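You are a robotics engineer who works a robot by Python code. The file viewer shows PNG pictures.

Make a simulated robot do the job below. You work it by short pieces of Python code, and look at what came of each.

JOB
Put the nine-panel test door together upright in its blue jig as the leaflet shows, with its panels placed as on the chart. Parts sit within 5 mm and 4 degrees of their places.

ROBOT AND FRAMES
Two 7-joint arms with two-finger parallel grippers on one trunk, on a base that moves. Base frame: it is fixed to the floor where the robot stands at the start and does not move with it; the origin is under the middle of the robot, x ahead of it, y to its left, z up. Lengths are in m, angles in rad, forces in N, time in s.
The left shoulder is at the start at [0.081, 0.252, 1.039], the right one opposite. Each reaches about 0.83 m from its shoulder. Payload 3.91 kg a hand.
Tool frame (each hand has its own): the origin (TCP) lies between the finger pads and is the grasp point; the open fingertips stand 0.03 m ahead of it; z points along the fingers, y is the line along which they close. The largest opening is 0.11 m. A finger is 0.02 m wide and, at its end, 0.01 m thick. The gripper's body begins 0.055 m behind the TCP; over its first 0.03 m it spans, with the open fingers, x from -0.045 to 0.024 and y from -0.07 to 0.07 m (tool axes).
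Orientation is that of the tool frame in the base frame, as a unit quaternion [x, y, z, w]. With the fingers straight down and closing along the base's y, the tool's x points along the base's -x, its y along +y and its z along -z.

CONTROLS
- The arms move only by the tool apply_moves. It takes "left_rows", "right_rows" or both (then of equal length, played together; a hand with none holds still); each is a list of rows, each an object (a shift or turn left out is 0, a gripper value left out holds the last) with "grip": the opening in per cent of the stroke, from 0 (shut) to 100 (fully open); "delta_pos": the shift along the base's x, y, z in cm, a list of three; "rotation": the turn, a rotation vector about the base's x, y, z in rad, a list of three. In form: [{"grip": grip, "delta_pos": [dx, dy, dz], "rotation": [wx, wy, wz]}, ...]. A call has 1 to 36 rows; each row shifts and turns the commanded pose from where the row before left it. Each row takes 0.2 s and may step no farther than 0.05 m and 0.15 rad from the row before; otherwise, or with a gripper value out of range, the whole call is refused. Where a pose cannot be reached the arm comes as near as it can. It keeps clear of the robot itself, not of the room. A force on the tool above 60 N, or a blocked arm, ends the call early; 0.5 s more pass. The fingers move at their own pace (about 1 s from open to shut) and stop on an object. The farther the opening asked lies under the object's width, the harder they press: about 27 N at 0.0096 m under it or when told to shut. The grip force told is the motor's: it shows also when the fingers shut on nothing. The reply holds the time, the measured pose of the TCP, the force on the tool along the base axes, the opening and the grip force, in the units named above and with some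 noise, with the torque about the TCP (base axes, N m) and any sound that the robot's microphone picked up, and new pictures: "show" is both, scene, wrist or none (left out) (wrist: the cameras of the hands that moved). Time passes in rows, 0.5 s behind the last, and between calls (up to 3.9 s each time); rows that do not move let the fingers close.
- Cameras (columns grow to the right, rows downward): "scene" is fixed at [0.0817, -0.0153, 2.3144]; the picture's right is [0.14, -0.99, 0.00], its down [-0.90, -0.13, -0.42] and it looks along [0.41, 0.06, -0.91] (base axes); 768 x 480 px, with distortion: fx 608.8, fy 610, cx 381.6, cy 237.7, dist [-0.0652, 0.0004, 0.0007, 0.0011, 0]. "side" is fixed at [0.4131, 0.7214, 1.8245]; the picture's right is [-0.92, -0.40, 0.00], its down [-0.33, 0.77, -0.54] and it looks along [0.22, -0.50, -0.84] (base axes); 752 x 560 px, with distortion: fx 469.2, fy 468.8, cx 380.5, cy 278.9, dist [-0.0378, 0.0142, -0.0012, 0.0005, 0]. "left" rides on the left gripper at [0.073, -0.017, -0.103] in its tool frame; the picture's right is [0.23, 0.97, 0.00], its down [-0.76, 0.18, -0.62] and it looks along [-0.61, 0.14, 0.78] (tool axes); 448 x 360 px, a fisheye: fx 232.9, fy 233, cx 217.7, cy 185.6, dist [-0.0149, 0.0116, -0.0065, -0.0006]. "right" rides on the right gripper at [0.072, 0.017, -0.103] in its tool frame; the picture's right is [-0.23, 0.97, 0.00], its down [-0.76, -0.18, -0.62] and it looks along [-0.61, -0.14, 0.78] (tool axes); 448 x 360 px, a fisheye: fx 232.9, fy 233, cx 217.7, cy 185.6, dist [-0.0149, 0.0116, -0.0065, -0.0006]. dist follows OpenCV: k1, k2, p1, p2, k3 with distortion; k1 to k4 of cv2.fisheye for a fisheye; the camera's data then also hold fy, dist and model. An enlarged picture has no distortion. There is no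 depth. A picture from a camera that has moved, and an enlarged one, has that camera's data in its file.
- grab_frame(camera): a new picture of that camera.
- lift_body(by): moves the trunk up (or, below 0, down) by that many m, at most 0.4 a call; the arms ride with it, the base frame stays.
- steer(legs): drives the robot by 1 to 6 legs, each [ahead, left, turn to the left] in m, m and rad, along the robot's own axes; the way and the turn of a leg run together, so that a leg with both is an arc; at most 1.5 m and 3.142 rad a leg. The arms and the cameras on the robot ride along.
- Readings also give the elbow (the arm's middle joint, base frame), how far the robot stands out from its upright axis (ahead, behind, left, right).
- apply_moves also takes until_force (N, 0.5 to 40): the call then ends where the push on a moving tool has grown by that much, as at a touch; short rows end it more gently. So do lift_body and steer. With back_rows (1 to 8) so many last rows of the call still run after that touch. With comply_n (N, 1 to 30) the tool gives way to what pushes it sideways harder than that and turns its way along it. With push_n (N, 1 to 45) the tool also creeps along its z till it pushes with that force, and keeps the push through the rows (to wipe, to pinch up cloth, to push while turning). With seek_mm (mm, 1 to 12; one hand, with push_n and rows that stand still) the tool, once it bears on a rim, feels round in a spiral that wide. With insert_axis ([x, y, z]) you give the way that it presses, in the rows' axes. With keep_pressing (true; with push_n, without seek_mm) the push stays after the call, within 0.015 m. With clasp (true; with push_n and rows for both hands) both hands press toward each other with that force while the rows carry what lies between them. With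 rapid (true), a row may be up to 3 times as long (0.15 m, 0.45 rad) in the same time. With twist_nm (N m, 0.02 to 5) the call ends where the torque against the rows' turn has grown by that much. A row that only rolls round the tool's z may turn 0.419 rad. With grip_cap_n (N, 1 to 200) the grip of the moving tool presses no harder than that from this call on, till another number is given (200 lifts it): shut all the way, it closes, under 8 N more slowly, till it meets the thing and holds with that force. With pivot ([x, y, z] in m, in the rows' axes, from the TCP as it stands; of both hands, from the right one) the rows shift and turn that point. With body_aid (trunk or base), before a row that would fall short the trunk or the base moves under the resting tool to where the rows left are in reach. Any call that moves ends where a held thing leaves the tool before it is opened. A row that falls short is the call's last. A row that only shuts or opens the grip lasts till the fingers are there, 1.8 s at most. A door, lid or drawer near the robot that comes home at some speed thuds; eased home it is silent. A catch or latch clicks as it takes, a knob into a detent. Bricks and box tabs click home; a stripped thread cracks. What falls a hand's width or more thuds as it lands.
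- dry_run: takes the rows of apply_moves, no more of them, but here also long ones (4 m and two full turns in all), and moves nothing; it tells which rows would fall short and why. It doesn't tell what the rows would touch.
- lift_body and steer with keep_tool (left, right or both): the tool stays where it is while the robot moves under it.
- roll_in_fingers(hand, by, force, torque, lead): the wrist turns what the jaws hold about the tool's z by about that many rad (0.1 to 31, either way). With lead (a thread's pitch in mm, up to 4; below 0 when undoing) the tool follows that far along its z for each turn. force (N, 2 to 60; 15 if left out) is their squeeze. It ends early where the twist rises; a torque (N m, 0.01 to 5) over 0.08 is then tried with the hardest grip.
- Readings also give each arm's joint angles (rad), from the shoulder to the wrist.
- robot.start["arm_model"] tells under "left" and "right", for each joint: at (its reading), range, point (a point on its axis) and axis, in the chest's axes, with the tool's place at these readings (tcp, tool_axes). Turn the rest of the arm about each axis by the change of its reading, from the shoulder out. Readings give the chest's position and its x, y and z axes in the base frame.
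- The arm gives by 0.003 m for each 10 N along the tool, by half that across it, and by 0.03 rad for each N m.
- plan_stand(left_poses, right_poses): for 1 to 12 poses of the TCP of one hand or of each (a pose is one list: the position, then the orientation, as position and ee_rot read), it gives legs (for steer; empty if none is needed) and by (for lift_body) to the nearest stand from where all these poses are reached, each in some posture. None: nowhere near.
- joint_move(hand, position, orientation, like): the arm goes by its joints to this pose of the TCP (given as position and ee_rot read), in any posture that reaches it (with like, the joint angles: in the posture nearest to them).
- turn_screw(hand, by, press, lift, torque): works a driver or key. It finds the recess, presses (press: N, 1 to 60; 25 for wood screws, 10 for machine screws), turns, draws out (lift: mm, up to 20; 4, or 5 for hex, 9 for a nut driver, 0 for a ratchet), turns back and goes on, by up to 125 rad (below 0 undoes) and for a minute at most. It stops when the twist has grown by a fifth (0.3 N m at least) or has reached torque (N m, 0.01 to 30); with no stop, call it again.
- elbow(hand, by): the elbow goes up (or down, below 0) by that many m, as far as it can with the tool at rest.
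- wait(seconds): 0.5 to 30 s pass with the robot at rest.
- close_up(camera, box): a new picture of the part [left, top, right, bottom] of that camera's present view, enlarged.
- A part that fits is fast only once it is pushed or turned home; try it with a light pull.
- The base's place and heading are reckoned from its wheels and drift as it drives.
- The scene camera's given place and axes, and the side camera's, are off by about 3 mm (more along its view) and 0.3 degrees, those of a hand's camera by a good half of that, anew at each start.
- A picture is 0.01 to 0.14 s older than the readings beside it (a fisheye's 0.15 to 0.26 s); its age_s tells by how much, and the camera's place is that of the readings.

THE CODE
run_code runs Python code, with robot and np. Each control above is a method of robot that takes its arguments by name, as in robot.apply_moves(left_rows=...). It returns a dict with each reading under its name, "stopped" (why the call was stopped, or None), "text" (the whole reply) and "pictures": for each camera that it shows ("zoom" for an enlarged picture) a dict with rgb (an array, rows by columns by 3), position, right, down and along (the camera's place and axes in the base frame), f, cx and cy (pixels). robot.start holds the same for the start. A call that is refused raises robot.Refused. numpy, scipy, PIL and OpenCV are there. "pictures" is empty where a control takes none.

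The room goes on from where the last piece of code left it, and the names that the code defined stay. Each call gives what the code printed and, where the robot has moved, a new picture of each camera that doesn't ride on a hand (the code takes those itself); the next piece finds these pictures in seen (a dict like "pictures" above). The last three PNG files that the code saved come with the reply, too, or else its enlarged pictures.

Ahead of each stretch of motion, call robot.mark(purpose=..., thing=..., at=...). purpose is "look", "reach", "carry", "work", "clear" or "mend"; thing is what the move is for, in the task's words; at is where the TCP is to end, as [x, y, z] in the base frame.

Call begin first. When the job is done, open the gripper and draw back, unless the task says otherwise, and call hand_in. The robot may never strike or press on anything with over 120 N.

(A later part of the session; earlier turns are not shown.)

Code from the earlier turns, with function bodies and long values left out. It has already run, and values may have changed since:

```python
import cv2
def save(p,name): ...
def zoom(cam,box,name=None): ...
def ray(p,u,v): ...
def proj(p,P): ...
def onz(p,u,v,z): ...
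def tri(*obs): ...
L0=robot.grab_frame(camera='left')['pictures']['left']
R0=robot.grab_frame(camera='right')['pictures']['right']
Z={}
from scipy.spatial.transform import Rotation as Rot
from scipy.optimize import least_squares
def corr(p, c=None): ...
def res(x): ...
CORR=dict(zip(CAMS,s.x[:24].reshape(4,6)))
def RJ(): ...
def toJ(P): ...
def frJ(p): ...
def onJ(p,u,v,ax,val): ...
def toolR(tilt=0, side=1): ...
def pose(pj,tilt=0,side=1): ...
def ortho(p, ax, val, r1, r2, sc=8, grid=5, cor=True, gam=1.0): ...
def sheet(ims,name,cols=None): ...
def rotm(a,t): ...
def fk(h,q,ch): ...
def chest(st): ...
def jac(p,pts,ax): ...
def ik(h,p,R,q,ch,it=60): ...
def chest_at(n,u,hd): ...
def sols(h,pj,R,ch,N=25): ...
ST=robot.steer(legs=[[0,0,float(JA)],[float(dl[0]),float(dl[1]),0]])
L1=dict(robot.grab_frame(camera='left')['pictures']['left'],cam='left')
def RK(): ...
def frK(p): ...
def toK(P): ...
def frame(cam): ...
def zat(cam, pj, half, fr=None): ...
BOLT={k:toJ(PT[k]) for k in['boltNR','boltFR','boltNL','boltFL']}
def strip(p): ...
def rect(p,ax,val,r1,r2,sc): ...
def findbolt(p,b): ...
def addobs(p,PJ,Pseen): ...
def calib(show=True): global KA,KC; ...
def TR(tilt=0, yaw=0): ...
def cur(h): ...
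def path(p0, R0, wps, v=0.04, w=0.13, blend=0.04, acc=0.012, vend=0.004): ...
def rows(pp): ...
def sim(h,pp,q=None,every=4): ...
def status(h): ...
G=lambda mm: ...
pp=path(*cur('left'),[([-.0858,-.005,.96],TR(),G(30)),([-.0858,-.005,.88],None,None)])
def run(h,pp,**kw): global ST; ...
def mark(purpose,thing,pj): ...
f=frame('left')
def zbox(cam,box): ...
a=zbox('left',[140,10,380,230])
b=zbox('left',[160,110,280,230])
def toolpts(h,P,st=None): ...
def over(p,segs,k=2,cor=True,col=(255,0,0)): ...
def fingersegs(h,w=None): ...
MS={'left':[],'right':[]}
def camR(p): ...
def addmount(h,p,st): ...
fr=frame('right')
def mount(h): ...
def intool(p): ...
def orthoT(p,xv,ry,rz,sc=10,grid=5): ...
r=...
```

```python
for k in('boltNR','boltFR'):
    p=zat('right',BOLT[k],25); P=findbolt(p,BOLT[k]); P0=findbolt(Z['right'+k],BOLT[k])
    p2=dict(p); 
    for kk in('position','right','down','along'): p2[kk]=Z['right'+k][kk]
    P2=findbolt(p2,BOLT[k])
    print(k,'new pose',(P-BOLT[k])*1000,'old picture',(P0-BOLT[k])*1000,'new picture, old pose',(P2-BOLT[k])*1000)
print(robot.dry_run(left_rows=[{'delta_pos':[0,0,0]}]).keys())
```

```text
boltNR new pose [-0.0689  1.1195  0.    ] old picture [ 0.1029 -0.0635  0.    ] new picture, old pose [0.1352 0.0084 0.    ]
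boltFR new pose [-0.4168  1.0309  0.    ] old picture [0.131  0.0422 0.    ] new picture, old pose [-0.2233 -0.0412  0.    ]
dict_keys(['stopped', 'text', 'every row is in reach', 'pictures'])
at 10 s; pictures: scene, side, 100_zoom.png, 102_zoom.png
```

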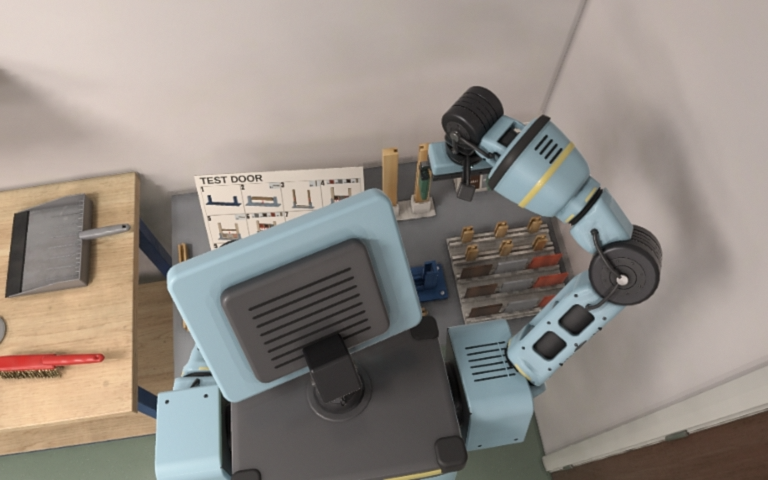

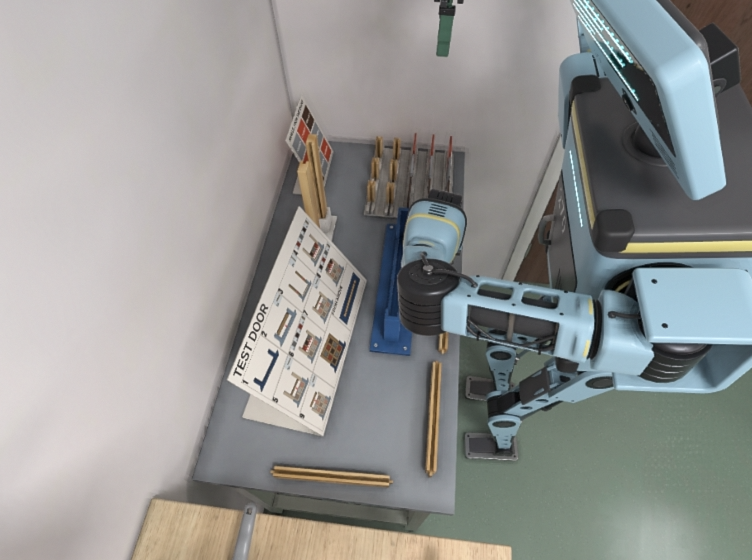

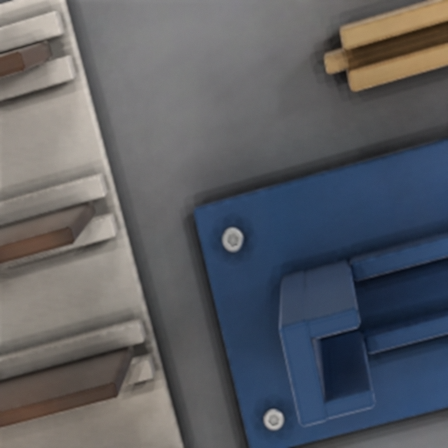

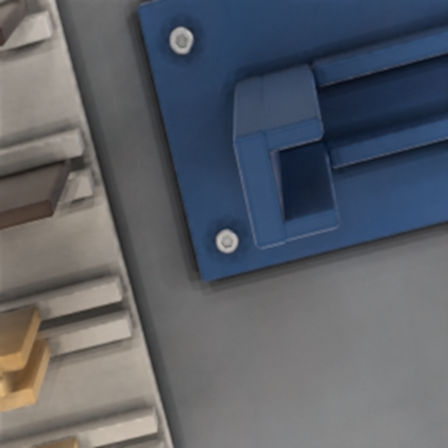

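```python
def nomR(s):
    al=np.array([-0.607,s*0.1412,0.782]); al/=np.linalg.norm(al); r=np.array([s*0.2265,0.974,0]); r-=al*(al@r); r/=np.linalg.norm(r); return np.array([r,np.cross(al,r),al]).T
NOM={'left':(np.array([.0726,-.0167,-.1032]),nomR(1)),'right':(np.array([.0724,.0167,-.1033]),nomR(-1))}
# finger features as read above -> pixels
FO=[]
def addf(p,w,lst):
    q=corr(intool(p))
    for nm,sg,y,z in lst:
        u,v=proj(q,np.array([10,y,z])/1000)[0]; FO.append((strip(p),w,nm,sg,u,v))
addf(Z['Lf'],29.9,[('step',-1,-31,-2.3),('step',1,26.9,-2.4),('tip',-1,-20.7,25.8),('tip',1,16.2,25.8),('seam',-1,-20.4,-30),('seam',1,16.5,-30)])
addf(L1,109.9,[('seam',-1,-60.2,-30),('seam',1,56.3,-30),('seam',-1,-60.1,10),('seam',1,56.2,10)])
addf(Z['Rfa'],109.9,[('step',-1,-70.5,-2.0),('tip',-1,-60.6,26.3),('seam',-1,-60.2,-30)])
addf(Z['Rfb'],109.9,[('step',1,67.1,-1.2),('tip',1,57.0,27.3),('seam',1,57.3,-30)])
def mt(h,c):
    t,R=NOM[h]; return t+c[:3],R@Rot.from_rotvec(c[3:]).as_matrix()
def setpose(p,P,R):
    q=dict(p); q['position']=P; q['right'],q['down'],q['along']=R.T; return q
def ffit(x):
    c={'left':x[:6],'right':x[6:12]}; xs,ys,yst,zst,zt=x[12:17]; out=[]
    for p,w,nm,sg,u,v in FO:
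        o,r=ray(setpose(p,*mt(p['cam'],c[p['cam']])),u,v); X=(o+r*(xs/1000-o[0])/r[0])*1000
        if nm=='step': out+=[(X[1]-sg*(w/2+yst))/.4,(X[2]-zst)/.3]
        else:
            out+=[(X[1]-sg*(w/2+ys))/.12]
            if nm=='tip': out+=[(X[2]-zt)/.3]
    out+=list(x[:12]/np.tile([.0013]*3+[.002]*3,2))+[(xs-10)/.4]
    return np.array(out)
s=least_squares(ffit,np.r_[np.zeros(12),10,3.5,14,-2,27],x_scale=np.r_[np.ones(12)*.001,np.ones(5)]); print(s.x[:12]*1000,s.x[12:],s.cost)
MT={'left':mt('left',s.x[:6]),'right':mt('right',s.x[6:12])}
CORR['hand']=np.zeros(6)
def meas(h,p=None,st=None):
    # tool pose (robot frame) averaged from the independent readings
    st=st or ST; Ps=[np.array(st[h+'_position'])]; Rs=[Rot.from_quat(st[h+'_ee_rot']).as_matrix()]
    if p is not None:
        R=camR(p)@NOM[h][1].T; Rs.append(R); Ps.append(np.array(p['position'])-R@NOM[h][0])
    return np.mean(Ps,0),Rot.from_matrix(Rs).mean().as_matrix()
CMD={'left':(frK(pp[-1][0]),RK()@pp[-1][1]),'right':meas('right',fr)}
def held(p,h=None,pose=None):
    h=h or p['cam']; P,R=pose or CMD[h]; q=setpose(p,P+R@MT[h][0],R@MT[h][1]); q['cam']='hand'; return q
def cmd(h): return toK(CMD[h][0]),RK().T@CMD[h][1]
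print(toK(meas('left',f)[0]),cmd('left')[0])
a=held(Z['L2a'])
sheet([ortho(a,2,793.5,(-135,90),(-110,-65),5),ortho(a,2,781,(-135,90),(-25,25),5)],'a.png',1)
```

```text
[-0.74    1.4643  0.7182  0.2056  1.3571  1.149   1.0024  0.7701 -0.7182  0.9128  0.882   4.9193] [ 9.9752  3.6377 13.9208 -1.5749 26.7626] 9.712028967507214
[-0.0856 -0.0054  0.8803] [-0.0858 -0.005   0.88  ]
at 10 s; pictures: a.png
```

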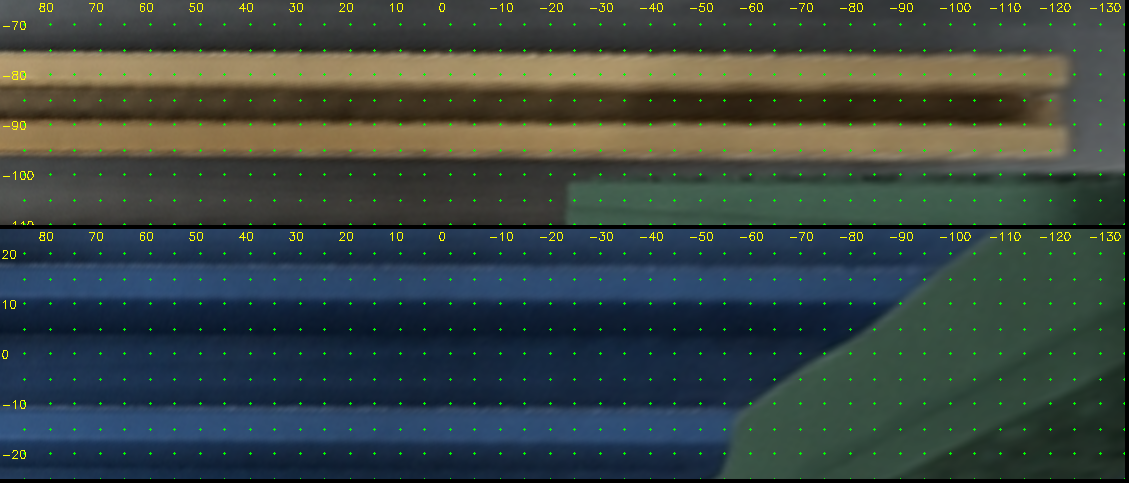

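```python
def run(h,pp,**kw):
    global ST
    rr=rows(pp) if isinstance(pp[0],tuple) else pp
    ST=robot.apply_moves(**{h+'_rows':rr},**kw); upd(h,rr); status(h); return ST
def upd(h,rr):
    P,R=CMD[h]
    for r in rr:
        P=P+np.array(r.get('delta_pos',[0,0,0]))/100; R=Rot.from_rotvec(r.get('rotation',[0,0,0])).as_matrix()@R
    m=meas(h)
    if ST['stopped'] or np.linalg.norm(m[0]-P)>0.006:
        print('!! resync',h,ST['stopped'],'planned',toK(P)); print(ST['text']); P,R2=meas(h,frame(h)); R=R2 if Rot.from_matrix(R2@R.T).magnitude()>0.02 else R
    CMD[h]=(P,R)
    print('    meas-cmd mm',((m[0]-P)@RK()*1000).round(1),'mrad',(Rot.from_matrix(m[1]@R.T).as_rotvec()@RK()*1000).round(1))
def go(h,wps,kw={},**k): return run(h,path(*cmd(h),wps,**k),**kw)
def grip(h,g,**kw): return run(h,[{'grip':float(g)}],**kw)
go('left',[([-.0858,-.0053,.804],TR(),None)],v=.03)
f=frame('left'); grip('left',0)
g=frame('left'); sheet([f['rgb'],g['rgb']],'a.png'); print(ST['text'])
```

```text
meas-cmd mm [ 0.1 -0.  -0.5] mrad [-1.6 -1.2  1.6]
left t 11.6 p [-85.7  -5.3 803.5] z [ 0.001 -0.002 -1.   ] y [1.    0.002 0.001] F [ 0.1 -0.7 -0.4] T [-0.02 -0.06 -0.04] w 0.0299 0.1 
    q [1.449, -0.168, -2.042, 1.405, 1.309, -1.122, 0.136] elb [-0.078  0.269  1.134] stopped None []
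    meas-cmd mm [ 0.1 -0.1 -0.5] mrad [-1.6 -1.2  1.6]
left t 12.2 p [-85.7  -5.4 803.5] z [ 0.001 -0.002 -1.   ] y [1.    0.002 0.001] F [ 0.6 -0.7 -0.5] T [0.04 0.02 0.02] w 0.0194 27.3 
    q [1.449, -0.168, -2.042, 1.405, 1.309, -1.124, 0.136] elb [-0.078  0.269  1.134] stopped None []
time_s: 12.2
left_position: [0.5541, 0.0626, 0.8059]
left_ee_rot: [0.592, 0.806, 0.0, 0.001]
left_wrist_force: [0.8, -0.5, -0.5]
left_mean force: [0.09, 0.22, -0.01]
left_wrist_torque: [0.03, 0.03, 0.02]
left_gripper_width: 0.0194
left_grip_force: 27.3
left_joint angles: [1.449, -0.168, -2.042, 1.405, 1.309, -1.124, 0.136]
left_elbow: [0.4803, 0.3266, 1.1365]
right_position: [0.634, -0.0684, 1.3891]
right_ee_rot: [-0.151, 0.989, 0.0, 0.001]
right_wrist_force: [-0.2, 0.5, -0.1]
right_mean force: [-0.11, 0.02, 0.1]
right_wrist_torque: [-0.02, 0.01, 0.01]
right_gripper_width: 0.1099
right_grip_force: 0.0
right_joint angles: [-0.098, 2.48, 0.838, 1.688, -0.66, 1.73, -2.417]
right_elbow: [0.4615, -0.3151, 1.509]
left joints allow a turn about the tool's z of: [3.142, -3.316]
trunk travel left (down, up): [-0.5, 0.015]
robot x, y, heading: [0.2247, 0.0703, 0.301]
stands out: [0.402, 0.28, 0.315, 0.52]
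chest position: [0.2209, 0.0691, 1.2517]
chest axes: [[0.938, 0.2924, -0.1864], [-0.2976, 0.9547, 0.0], [0.1779, 0.0555, 0.9825]]
at 12 s; pictures: scene, side, a.png
```

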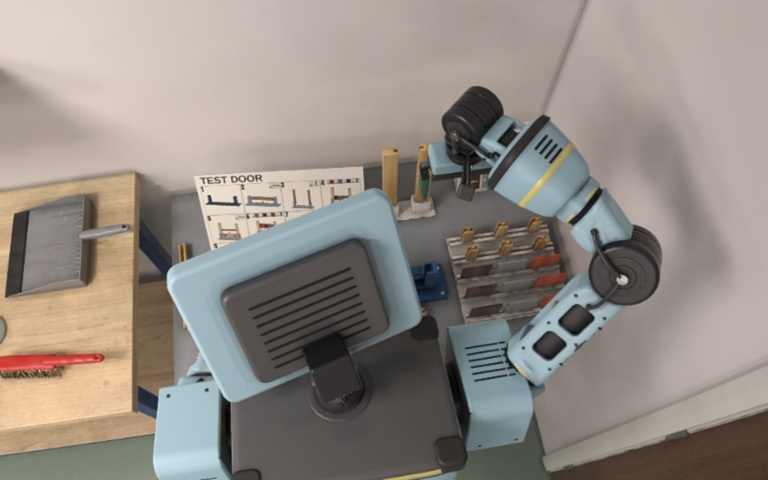

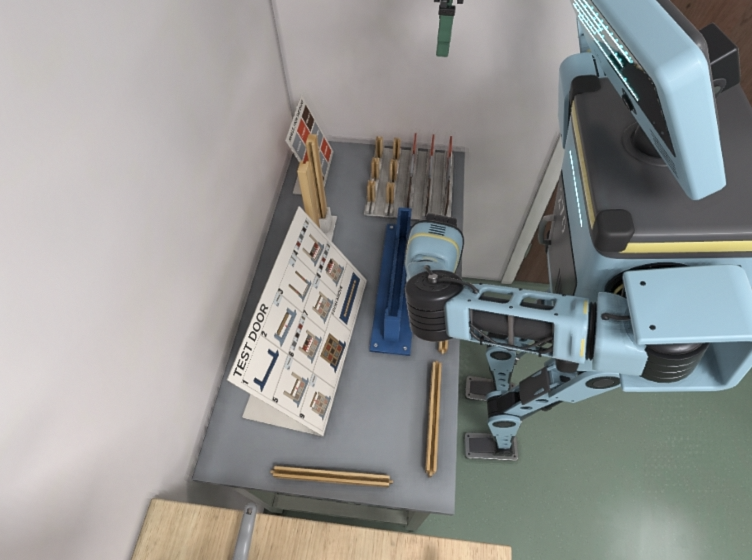

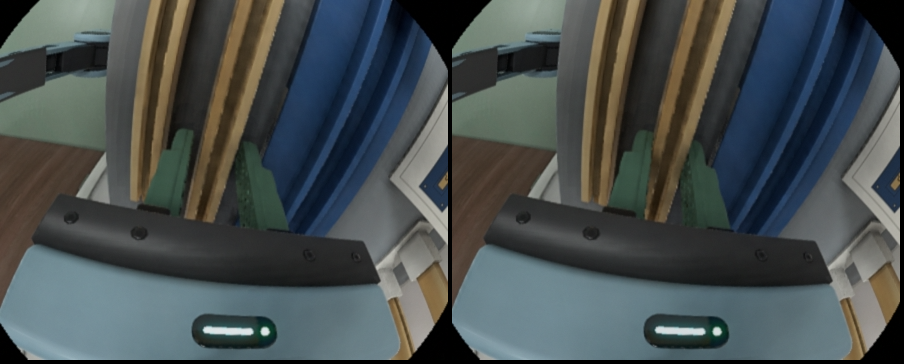

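```python
mark('carry','bottom rail',[0,.0004,.8135])
go('left',[([-.0858,-.0053,.845],None,None),([0,.0004,.845],None,None),([0,.0004,.835],None,None)],v=.03,blend=.02)
a=held(zbox('left',[150,0,330,230])); 
rj=zat('right',[0,-.135,.80],28)
sheet([ortho(a,2,781,(-90,100),(-25,25),5),ortho(a,2,824.5,(-90,100),(-25,25),5)],'a.png',1)
sheet([ortho(rj,2,824.5,(-175,-100),(-30,30),8),ortho(rj,2,878.5,(-175,-100),(-30,30),8)],'b.png',1)
sheet([a['rgb'],rj['rgb']],'c.png')
```

```text
meas-cmd mm [-0.7 -1.  -0.4] mrad [-1.6 -1.2  1.6]
left t 13.9 p [ -0.7  -0.6 834.6] z [ 0.001 -0.002 -1.   ] y [1.    0.002 0.001] F [-0.1 -0.8 -0.9] T [-0.04 -0.02 -0.01] w 0.0194 27.2 
    q [1.496, -0.152, -1.953, 1.194, 1.442, -1.162, -0.147] elb [-0.074  0.271  1.149] stopped None []
at 14 s; pictures: scene, side, a.png, b.png, c.png
```

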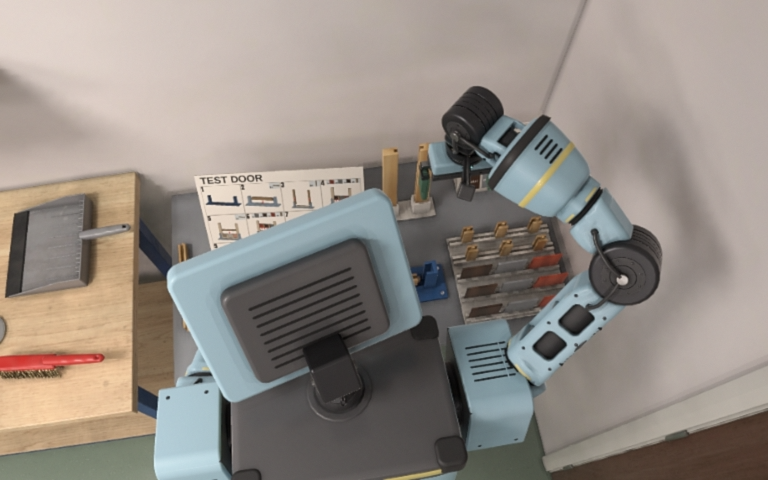

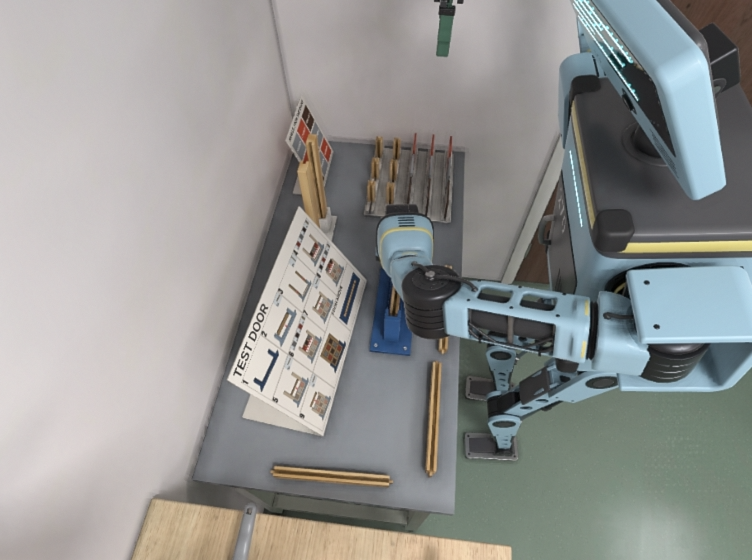

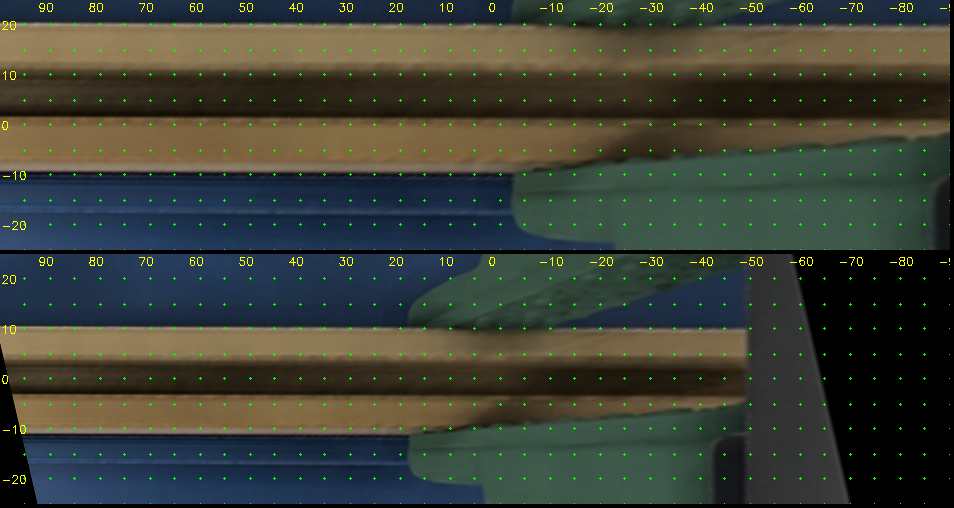

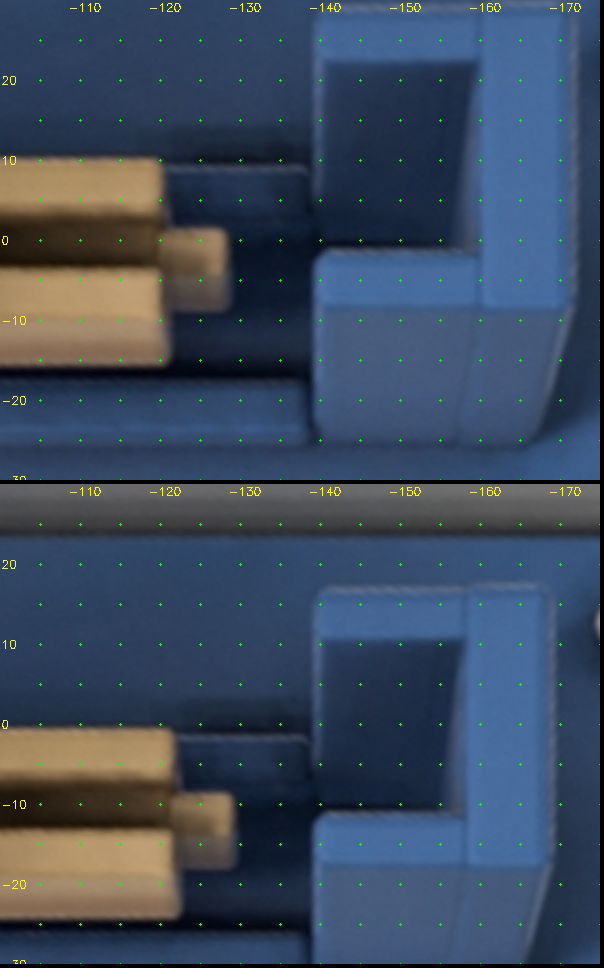

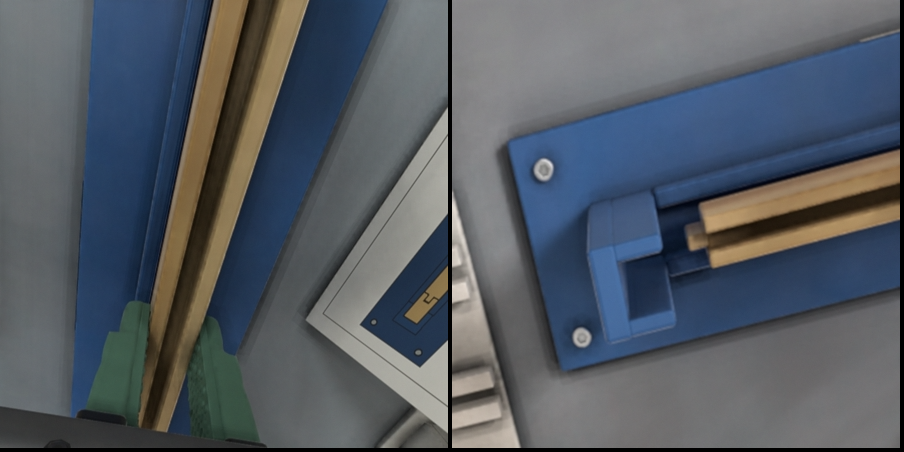

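```python
go('left',[([-.0001,.0001,.830],None,None),([-.0001,.0001,.8128],None,None)],kw=dict(until_force=7),v=.005)
print(ST.get('left_mean force'))
```

```text
meas-cmd mm [ 1.4 -0.2  0.2] mrad [-1.6 -1.2  1.6]
left t 15.2 p [  1.3  -0.1 813. ] z [ 0.001 -0.002 -1.   ] y [1.    0.002 0.001] F [-1.2  0.4  1.1] T [-0.05  0.01 -0.01] w 0.0194 27.1 
    q [1.45, -0.171, -1.967, 1.131, 1.422, -1.14, -0.175] elb [-0.077  0.269  1.133] stopped None []
None
at 15 s; pictures: scene, side
```

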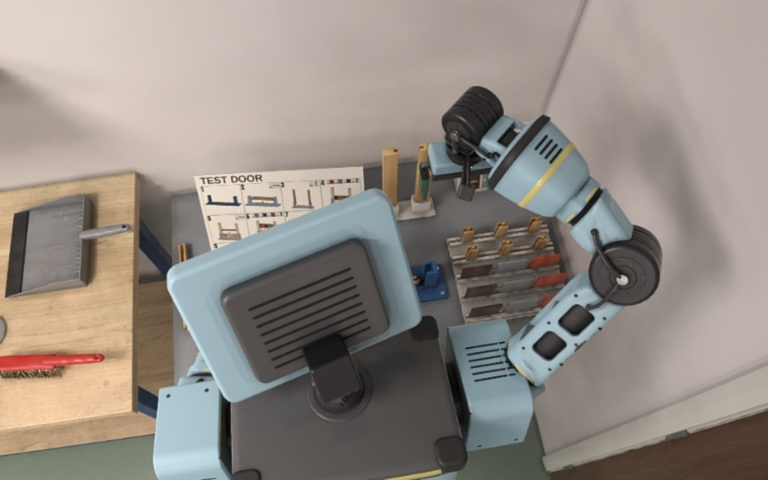

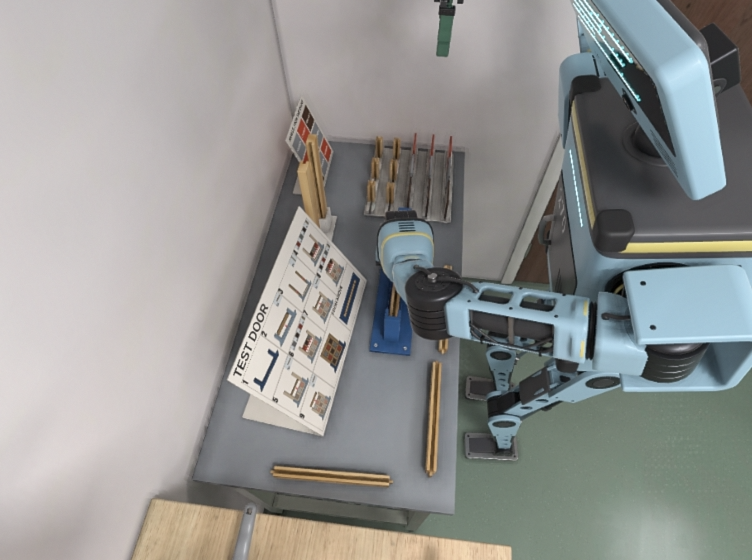

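```python
f=frame('left'); print(toK(meas('left',f)[0]),toK(fk('left',ST['left_joint angles'],chest(ST))[0]))
a=held(zbox('left',[150,0,330,230])); rj=zat('right',[0,-.135,.80],28)
sheet([ortho(a,2,781,(-30,100),(-25,25),6),ortho(a,2,803,(-30,100),(-25,25),6),ortho(rj,2,803,(-175,-100),(-30,30),6)],'a.png',1)
```

```text
[ 0.0003 -0.0004  0.8137] [ 0.0001 -0.0001  0.8147]
at 15 s; pictures: a.png
```

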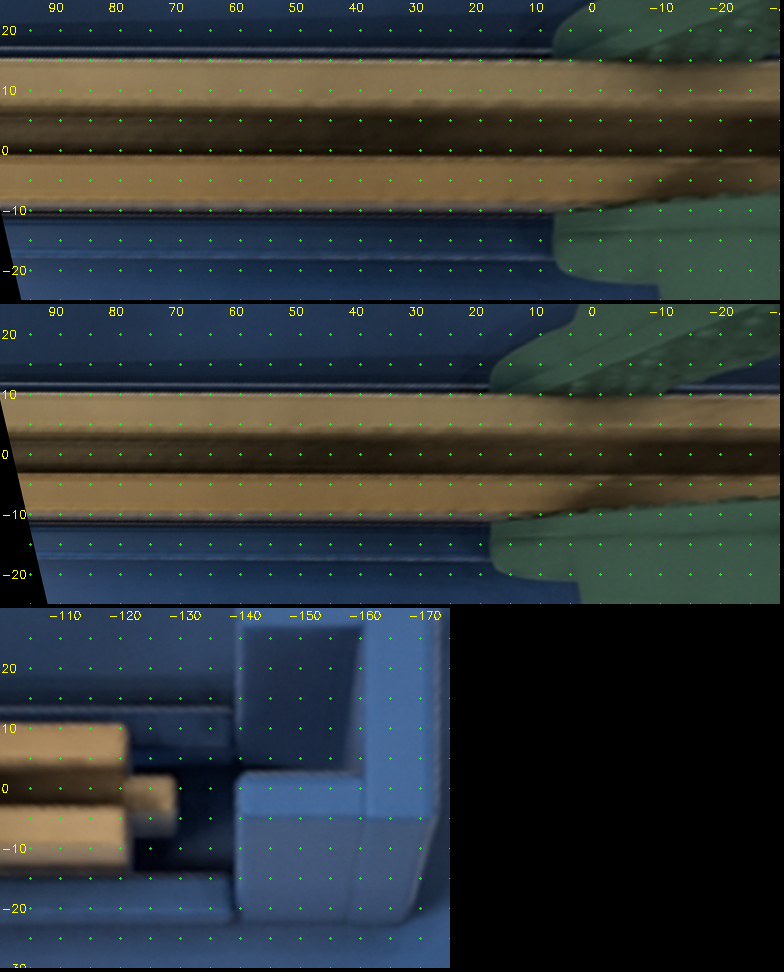

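```python
print('robot in J',toK(list(ST['robot x, y, heading'][:2])+[0]),cmd('right'))
def simo(h,pp,q=None,off=(0,0,0),ch=None):
    # quiet simulation with the base shifted by off (J axes)
    q=np.array(ST[h+'_joint angles'] if q is None else q); ch=chest(ST); ch=(ch[0]+RK()@np.array(off),ch[1]); Q=[];E=[];W=[];er=0
    for p,R,g in pp:
        q,e=ik(h,frK(p),RK()@R,q,ch); er=max(er,e); pts=fk(h,q,ch)[2]; Q.append(q);E.append(toK(pts[3]));W.append(toK(pts[5]))
    return np.array(Q),np.array(E),np.array(W),er
off=np.array([.025,.04,0]); p0,R0=cmd('right')
for via in([-.1,-.22,1.1],[-.1,-.25,1.15],[-.05,-.25,1.15],[-.05,-.2,1.15],[-.12,-.2,1.2],[-.12,-.25,1.05],[0,-.15,1.2]):
    pp=path(p0+off,R0,[(via,None,G(36)),([.23,-.085,1.135],TR(),None)],blend=.08)
    Q,E,W,er=simo('right',pp,off=off)
    pq=[(p-off,R,g) for p,R,g in pp]
    print(via,len(pp),Q[-1].round(2),'min q2',Q[:,1].min().round(2),'elb end',E[-1].round(2),'min u',E[:,1].min().round(3),round(er,3),robot.dry_run(right_rows=rows(pq))['text'][:150])
for o in([0,0,0],[.025,.04,0],[.02,.05,0]):
    pp=path(*cmd('left'),[([-.1,.1,1.0],None,None),([0,0,1.14],None,None),([0,0,.9],None,None)])
    Q,E,W,er=simo('left',pp,off=o); print(o,Q.min(0).round(2),Q.max(0).round(2),er,E[-1].round(2))
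```

```text
robot in J [-0.3979  0.0999 -0.0024] (array([-0.0492, -0.1549,  1.3872]), array([[-1.    , -0.0003,  0.003 ],
       [-0.0003,  1.    , -0.    ],
       [-0.003 , -0.    , -1.    ]]))
[-0.1, -0.22, 1.1] 20 [-1.15  2.57  1.4   1.24 -1.38  1.54 -0.92] min q2 2.02 elb end [-0.07 -0.27  1.31] min u -0.408 0.036 right hand would fall short: row 17, 18, 19 (row 17: joint 1, 2 at its end (1 is at the shoulder); short by 0.017 m and 0.035 rad; another posture of 
[-0.1, -0.25, 1.15] 19 [-1.15  2.57  1.4   1.24 -1.38  1.54 -0.92] min q2 1.94 elb end [-0.07 -0.27  1.31] min u -0.419 0.036 right hand would fall short: row 16, 17, 18 (row 16: joint 1, 2 at its end (1 is at the shoulder); short by 0.014 m and 0.035 rad; another posture of 
[-0.05, -0.25, 1.15] 18 [-1.15  2.57  1.4   1.24 -1.38  1.54 -0.92] min q2 2.08 elb end [-0.07 -0.27  1.31] min u -0.397 0.036 right hand would fall short: row 15, 16, 17 (row 15: joint 1, 2 at its end (1 is at the shoulder); short by 0.015 m and 0.035 rad; another posture of 
[-0.05, -0.2, 1.15] 17 [-1.15  2.57  1.4   1.24 -1.38  1.54 -0.92] min q2 2.22 elb end [-0.07 -0.27  1.31] min u -0.37 0.036 right hand would fall short: row 14, 15, 16 (row 14: joint 1, 2 at its end (1 is at the shoulder); short by 0.014 m and 0.035 rad; another posture of 
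[-0.12, -0.2, 1.2] 18 [-1.15  2.57  1.4   1.24 -1.38  1.54 -0.92] min q2 2.09 elb end [-0.07 -0.27  1.31] min u -0.395 0.036 right hand would fall short: row 15, 16, 17 (row 15: joint 1, 2 at its end (1 is at the shoulder); short by 0.016 m and 0.035 rad; another posture of 
[-0.12, -0.25, 1.05] 22 [-1.15  2.57  1.4   1.24 -1.38  1.54 -0.92] min q2 1.77 elb end [-0.07 -0.27  1.31] min u -0.438 0.036 right hand would fall short: row 19, 20, 21 (row 19: joint 1, 2 at its end (1 is at the shoulder); short by 0.015 m and 0.035 rad; another posture of 
[0, -0.15, 1.2] 16 [-1.15  2.57  1.4   1.24 -1.38  1.54 -0.92] min q2 2.41 elb end [-0.07 -0.27  1.31] min u -0.323 0.036 right hand would fall short: row 13, 14, 15 (row 13: joint 1, 2 at its end (1 is at the shoulder); short by 0.021 m and 0.07 rad; another posture of t
[0, 0, 0] [ 1.45 -0.17 -1.97  1.13  1.41 -1.52 -0.18] [ 1.97  0.2  -1.63  2.01  1.78 -1.14  0.23] 1.648307976696222e-05 [-0.06  0.28  1.19]
[0.025, 0.04, 0] [ 1.42 -0.28 -1.97  1.06  1.41 -1.55 -0.14] [ 1.95  0.07 -1.59  1.96  1.76 -1.16  0.32] 1.695833538930022e-05 [-0.04  0.29  1.19]
[0.02, 0.05, 0] [ 1.4  -0.32 -1.96  0.98  1.42 -1.55 -0.17] [ 1.94  0.04 -1.59  1.92  1.76 -1.16  0.31] 1.8687230881067417e-05 [-0.05  0.29  1.18]
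at 15 s; pictures: scene, side
```

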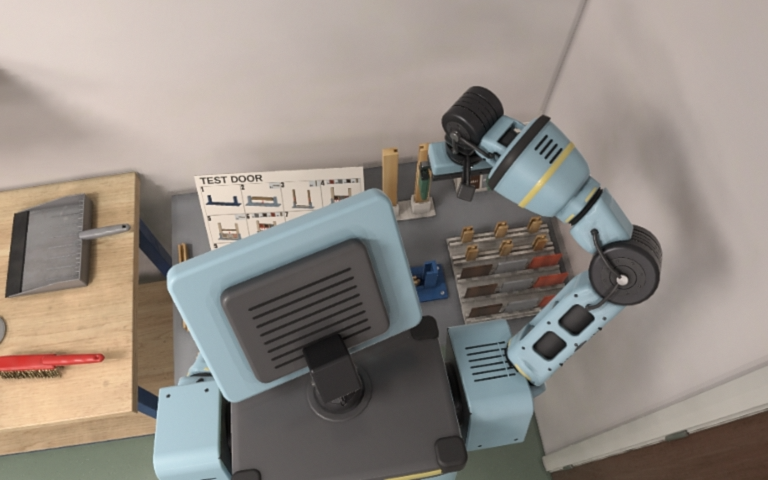

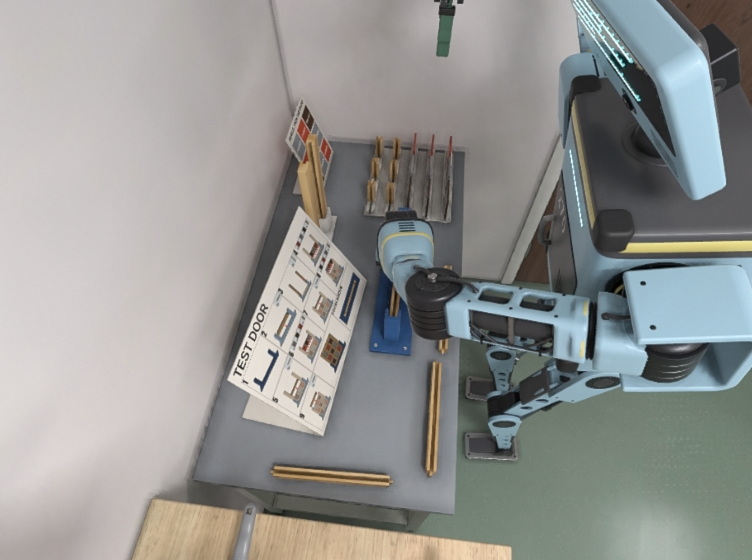

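```python
def armpts(h,q,ch):
    p,R,pts,ax=fk(h,q,ch); E,W=pts[3],pts[5]; L=[(E+ax[3]*.035,.055),(E-ax[3]*.035,.055),(W,.06),(p+R@[0,0,.02],.03)]
    L+=[(E+(W-E)*t,r) for t,r in((.3,.05),(.55,.062),(.75,.062))]+[(p+R@[0,s*.06,-.07],.035) for s in(1,-1)]+[(p+R@[.085,0,-.115],.025)]
    return p,R,np.array([toK(x[0]) for x in L]),np.array([x[1] for x in L])
def jpath(h,q0,q1,ch,n=16):
    A=fk(h,q0,ch)[0];B=fk(h,q1,ch)[0]; dev=0;sink=0;wall=9;nb=9
    for t in np.linspace(0,1,n):
        p,R,X,r=armpts(h,q0+(q1-q0)*t,ch); s=np.clip((p-A)@(B-A)/((B-A)@(B-A)),0,1)
        dev=max(dev,np.linalg.norm(p-A-s*(B-A))); sink=max(sink,min(A[2],B[2])-p[2]); wall=min(wall,(X[:,1]-r).min()+.551); nb=min(nb,(X[2:,0]-r[2:]).min())
    return np.array([dev,sink,wall,nb])
q0=np.array(ST['right_joint angles']); ch=chest(ST); ch2=(ch[0]+RK()@off,ch[1]); best=[]
for n_ in(-.1,-.04,.02,.08):
  for u_ in(-.2,-.12,-.05):
    for z_ in(1.13,1.2):
      for g1 in(1.2,1.8,2.3):
        q,e=ik('right',frK([n_,u_,z_]),RK()@TR(),[g1,.5,-1.0-(g1-1.2),1.9,-1.4,1.5,-.6],ch2)
        if e<1e-3 and q[1]<1.4: best.append((jpath('right',q0,q,ch2),(n_,u_,z_),q,toK(fk('right',q,ch2)[2][3])))
for b in sorted(best,key=lambda b:b[0][0])[:22]: print(b[0].round(3),b[1],b[2].round(2),b[3].round(2))
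```

```text
[ 0.144  0.     0.049 -0.361] (-0.1, -0.2, 1.2) [ 1.6   1.32 -0.84  2.33 -1.17  2.01 -0.48] [-0.25 -0.43  1.25]
[ 0.162  0.     0.048 -0.388] (-0.1, -0.2, 1.2) [ 2.14  1.38 -1.43  2.33 -1.15  1.88 -0.54] [-0.27 -0.43  1.28]
[ 0.175  0.002  0.049 -0.355] (-0.04, -0.2, 1.2) [ 1.71  1.21 -1.02  2.14 -1.29  2.   -0.58] [-0.22 -0.41  1.25]
[ 0.176  0.     0.049 -0.339] (-0.04, -0.2, 1.13) [ 1.38  1.24 -0.88  2.23 -1.46  1.91 -0.61] [-0.23 -0.42  1.22]
[ 0.177  0.     0.049 -0.348] (-0.1, -0.12, 1.2) [ 1.68  1.04 -0.9   2.38 -1.14  2.01 -0.15] [-0.17 -0.39  1.25]
[ 0.179  0.001  0.049 -0.409] (-0.1, -0.2, 1.2) [ 2.72  1.36 -2.06  2.33 -1.12  1.77 -0.6 ] [-0.29 -0.43  1.32]
[ 0.181  0.     0.049 -0.337] (-0.1, -0.12, 1.13) [ 1.46  1.09 -0.92  2.47 -1.35  1.91 -0.2 ] [-0.18 -0.4   1.21]
[ 0.186  0.003  0.048 -0.374] (-0.04, -0.2, 1.2) [ 2.1   1.26 -1.48  2.14 -1.24  1.86 -0.63] [-0.23 -0.42  1.29]
[ 0.187  0.     0.048 -0.37 ] (-0.1, -0.12, 1.2) [ 2.14  1.13 -1.43  2.38 -1.1   1.78 -0.26] [-0.2  -0.4   1.31]
[ 0.194  0.     0.048 -0.363] (-0.1, -0.12, 1.13) [ 2.01  1.18 -1.54  2.47 -1.3   1.66 -0.26] [-0.21 -0.41  1.29]
[ 0.195  0.006  0.048 -0.391] (-0.04, -0.2, 1.2) [ 2.62  1.22 -2.08  2.14 -1.17  1.69 -0.7 ] [-0.26 -0.42  1.34]
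[ 0.196  0.     0.048 -0.383] (-0.1, -0.12, 1.2) [ 2.63  1.1  -1.97  2.38 -1.04  1.58 -0.37] [-0.24 -0.4   1.37]
[ 0.197  0.     0.048 -0.368] (-0.04, -0.2, 1.13) [ 1.98  1.31 -1.57  2.23 -1.39  1.71 -0.64] [-0.25 -0.43  1.27]
[ 0.2    0.     0.048 -0.368] (-0.1, -0.05, 1.2) [ 2.55  0.86 -1.88  2.36 -0.99  1.46 -0.2 ] [-0.18 -0.35  1.41]
[ 0.201  0.     0.048 -0.377] (-0.1, -0.12, 1.13) [ 2.5   1.13 -2.08  2.47 -1.25  1.45 -0.32] [-0.22 -0.4   1.35]
[ 0.202  0.     0.049 -0.355] (-0.1, -0.05, 1.2) [ 2.14  0.89 -1.43  2.36 -1.09  1.7  -0.05] [-0.14 -0.35  1.34]
[ 0.203  0.001  0.049 -0.337] (-0.1, -0.05, 1.2) [ 1.7   0.76 -0.94  2.36 -1.15  2.01  0.1 ] [-0.1  -0.32  1.25]
[ 0.205  0.     0.048 -0.359] (-0.1, -0.05, 1.13) [ 2.42  0.86 -1.99  2.45 -1.21  1.33 -0.11] [-0.16 -0.35  1.38]
[ 0.206  0.     0.048 -0.387] (-0.04, -0.2, 1.13) [ 2.51  1.26 -2.16  2.23 -1.32  1.55 -0.68] [-0.26 -0.42  1.32]
[ 0.207  0.005  0.049 -0.344] (-0.04, -0.12, 1.2) [ 1.71  0.98 -1.01  2.18 -1.27  2.01 -0.3 ] [-0.15 -0.37  1.25]
[ 0.208  0.     0.049 -0.333] (-0.04, -0.12, 1.13) [ 1.48  1.01 -0.98  2.27 -1.46  1.94 -0.33] [-0.16 -0.38  1.21]
[ 0.208  0.     0.049 -0.334] (0.02, -0.2, 1.13) [ 1.43  1.1  -0.94  2.01 -1.56  1.94 -0.71] [-0.19 -0.4   1.21]
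at 15 s; pictures: none, as the robot has not moved
```

```python
def boxpts(lo,hi): return np.array([[x,y,z] for x in np.linspace(lo[0],hi[0],2) for y in np.linspace(lo[1],hi[1],5) for z in np.linspace(lo[2],hi[2],3)])
def handpts(h):
    sy=1 if h=='right' else -1
    return np.vstack([boxpts([-.045,-.07,-.085],[.024,.07,-.055]),boxpts([-.047,-.07,-.125],[.03,.07,-.085]),boxpts([.062,sy*.017-.02,-.132],[.10,sy*.017+.02,-.092])])
HP={h:handpts(h) for h in('left','right')}
def boxd(X,lo,hi): return np.linalg.norm(np.maximum(0,np.maximum(np.array(lo)-X,X-np.array(hi))),axis=1)
OBST={'stL':([-.01,.122,.767],[.01,.159,1.084]),'stR':([-.01,-.159,.767],[.01,-.122,1.084]),'wall':([-2,-1,0],[2,-.551,3])}
def clear(h,Q,ch,ob=None):
    out={}
    for nm,(lo,hi) in (ob or OBST).items():
        da=dh=9
        for q in Q:
            p,R,pts,ax=fk(h,q,ch); E,W=pts[3],pts[5]
            L=[(E+ax[3]*.035,.055),(E-ax[3]*.035,.055),(W+ax[5]*.02,.046),(W-ax[5]*.02,.046),(W+R[:,2]*.05,.045)]+[(E+(W-E)*t,r) for t,r in((.3,.05),(.5,.058),(.68,.06),(.85,.045))]
            da=min(da,(boxd(toK(np.array([x[0] for x in L])),lo,hi)-np.array([x[1] for x in L])).min())
            dh=min(dh,boxd(toK(p+HP[h]@R.T),lo,hi).min())
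        out[nm]=(int(da*1000),int(dh*1000))
    return out
def chain(h,q,p,R,wps,off=(0,0,0),nm='',**k):
    pp=path(p,R,wps,**k); Q,E,W,er=simo(h,pp,q,off); ch=chest(ST); ch=(ch[0]+RK()@np.array(off),ch[1])
    print('%-8s'%nm,len(pp),Q[-1].round(2),'elb',E[-1].round(2),'err %.3f'%er,clear(h,Q,ch)); return Q[-1],pp[-1][0],pp[-1][1]
def TRv(p0,p1,R1,zc=1.16,g=None): return [([p0[0],p0[1],zc],None,None),([p1[0],p1[1],zc],R1,g),(p1,None,None)]
s=(np.array([2.1,1.26,-1.48,2.14,-1.24,1.86,-.63]),np.array([-.04,-.2,1.2]),TR())
s=chain('right',*s,[([.23,-.085,1.14],None,None)],off,'stL')
s=chain('right',*s,[([0,.14,1.21],None,None)],off,'stLp')
s=chain('right',*s,[([.23,-.175,1.14],None,None)],off,'stR')
s=chain('right',*s,[([0,-.14,1.21],None,None)],off,'stRp')
s0=s
def cyc(s,pick,Rp,place,Rq,nm):
    s=chain('right',*s,[([s[1][0],s[1][1]*.6,s[1][2]+.04],None,None),([-.12,s[1][1]*.3-.04,max(1.0,s[1][2])],None,None),([-.12,-.25,1.0],None,None),([pick[0],pick[1],.93],Rp,None),(pick,None,None)],off,nm+' pick')
    return chain('right',*s,[([pick[0],pick[1],.95],None,None),([-.12,-.25,1.0],None,None),([-.12,place[1]*.3-.04,1.0],Rq,None),([0,place[1]*.7,place[2]+.03],None,None),(place,None,None)],off,nm+' put')
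s=cyc(s0,[-.115,-.459,.843],TR(20),[0,-.079,.874],TR(20),'R')
s1=cyc(s,[-.115,-.30,.843],TR(-28),[0,.071,.874],TR(-28),'L')
s2=cyc(s,[-.115,-.268,.843],TR(20),[0,.079,.874],TR(20,179.9),'Lt+')
s2=cyc(s,[-.115,-.268,.843],TR(20),[0,.079,.874],TR(20,-179.9),'Lt-')
s=cyc(s1,[.05,-.28,.845],TR(-18),[0,.046,.87],TR(-18),'mL')
s=cyc(s,[.105,-.47,.845],TR(12),[0,-.046,.87],TR(12),'mR')
s=cyc(s,[-.115,-.375,.843],TR(0),[0,0,.874],TR(0),'M')
```

```text
stL      11 [ 1.91  0.42 -1.6   0.97 -1.48  1.68 -1.02] elb [-0.05 -0.22  1.29] err 0.000 {'stL': (306, 255), 'stR': (132, 141), 'wall': (75, 303)}
stLp     12 [ 2.07  0.24 -1.46  1.72 -1.24  1.7  -0.05] elb [-0.04 -0.16  1.35] err 0.000 {'stL': (211, 161), 'stR': (132, 165), 'wall': (260, 418)}
stR      14 [ 1.91  0.56 -1.58  0.95 -1.51  1.7  -1.18] elb [-0.06 -0.26  1.29] err 0.000 {'stL': (213, 168), 'stR': (151, 153), 'wall': (217, 328)}
stRp     10 [ 2.08  1.03 -1.46  2.03 -1.25  1.83 -0.52] elb [-0.17 -0.38  1.31] err 0.000 {'stL': (325, 266), 'stR': (151, 149), 'wall': (112, 328)}
R pick   22 [ 1.13  1.58 -1.69  1.85 -2.2   1.02 -0.99] elb [-0.34 -0.45  1.23] err 0.012 {'stL': (280, 208), 'stR': (92, 41), 'wall': (49, 68)}
R put    21 [ 1.3   0.67 -1.62  1.92 -2.12  1.72 -0.27] elb [-0.11 -0.3   1.12] err 0.008 {'stL': (68, 39), 'stR': (-29, 19), 'wall': (49, 68)}
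L pick   17 [ 0.88  1.56 -1.46  1.84 -1.15  0.77 -1.67] elb [-0.33 -0.44  1.22] err 0.009 {'stL': (75, 44), 'stR': (-29, 19), 'wall': (48, 150)}
L put    19 [ 1.01  0.65 -1.28  1.9  -1.97  1.12 -0.46] elb [-0.14 -0.29  1.06] err 0.002 {'stL': (71, 5), 'stR': (-21, 23), 'wall': (48, 150)}
Lt+ pick 17 [ 0.94  1.31 -1.49  2.21 -2.38  1.46 -0.49] elb [-0.28 -0.43  1.16] err 0.008 {'stL': (62, 33), 'stR': (-29, 19), 'wall': (56, 259)}
Lt+ put  33 [-1.15  2.57  0.74  2.13 -1.95  0.46 -3.  ] elb [-0.07 -0.28  1.29] err 0.074 {'stL': (95, 66), 'stR': (17, 5), 'wall': (48, 210)}
Lt- pick 17 [ 0.94  1.31 -1.49  2.21 -2.38  1.46 -0.49] elb [-0.28 -0.43  1.16] err 0.008 {'stL': (62, 33), 'stR': (-29, 19), 'wall': (56, 259)}
Lt- put  33 [ 1.07  0.57 -1.33  1.88 -2.04  1.26  2.79] elb [-0.12 -0.27  1.06] err 0.000 {'stL': (45, 19), 'stR': (-18, 7), 'wall': (58, 216)}
mL pick  21 [ 0.89  1.11 -1.05  1.47 -1.57  1.19 -1.37] elb [-0.24 -0.4   1.13] err 0.006 {'stL': (71, 5), 'stR': (-22, 26), 'wall': (48, 187)}
mL put   21 [ 0.87  0.59 -1.08  1.91 -2.12  1.43 -0.48] elb [-0.16 -0.27  1.03] err 0.007 {'stL': (74, 9), 'stR': (-14, 30), 'wall': (48, 187)}
mR pick  24 [ 0.9   0.86 -0.61  0.91 -2.33  1.4  -1.71] elb [-0.19 -0.35  1.09] err 0.010 {'stL': (74, 9), 'stR': (-14, 30), 'wall': (48, 48)}
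mR put   23 [ 1.15  0.65 -1.43  1.91 -2.16  1.72 -0.33] elb [-0.12 -0.29  1.09] err 0.009 {'stL': (66, 31), 'stR': (-21, 31), 'wall': (50, 48)}
M pick   19 [ 0.58  1.6  -1.12  1.92 -1.84  0.88 -1.14] elb [-0.34 -0.45  1.23] err 0.010 {'stL': (66, 29), 'stR': (-21, 31), 'wall': (48, 128)}
M put    19 [ 0.91  0.56 -1.1   1.92 -2.24  1.73 -0.44] elb [-0.15 -0.27  1.03] err 0.010 {'stL': (67, 21), 'stR': (-7, 31), 'wall': (48, 128)}
at 15 s; pictures: none, as the robot has not moved
```

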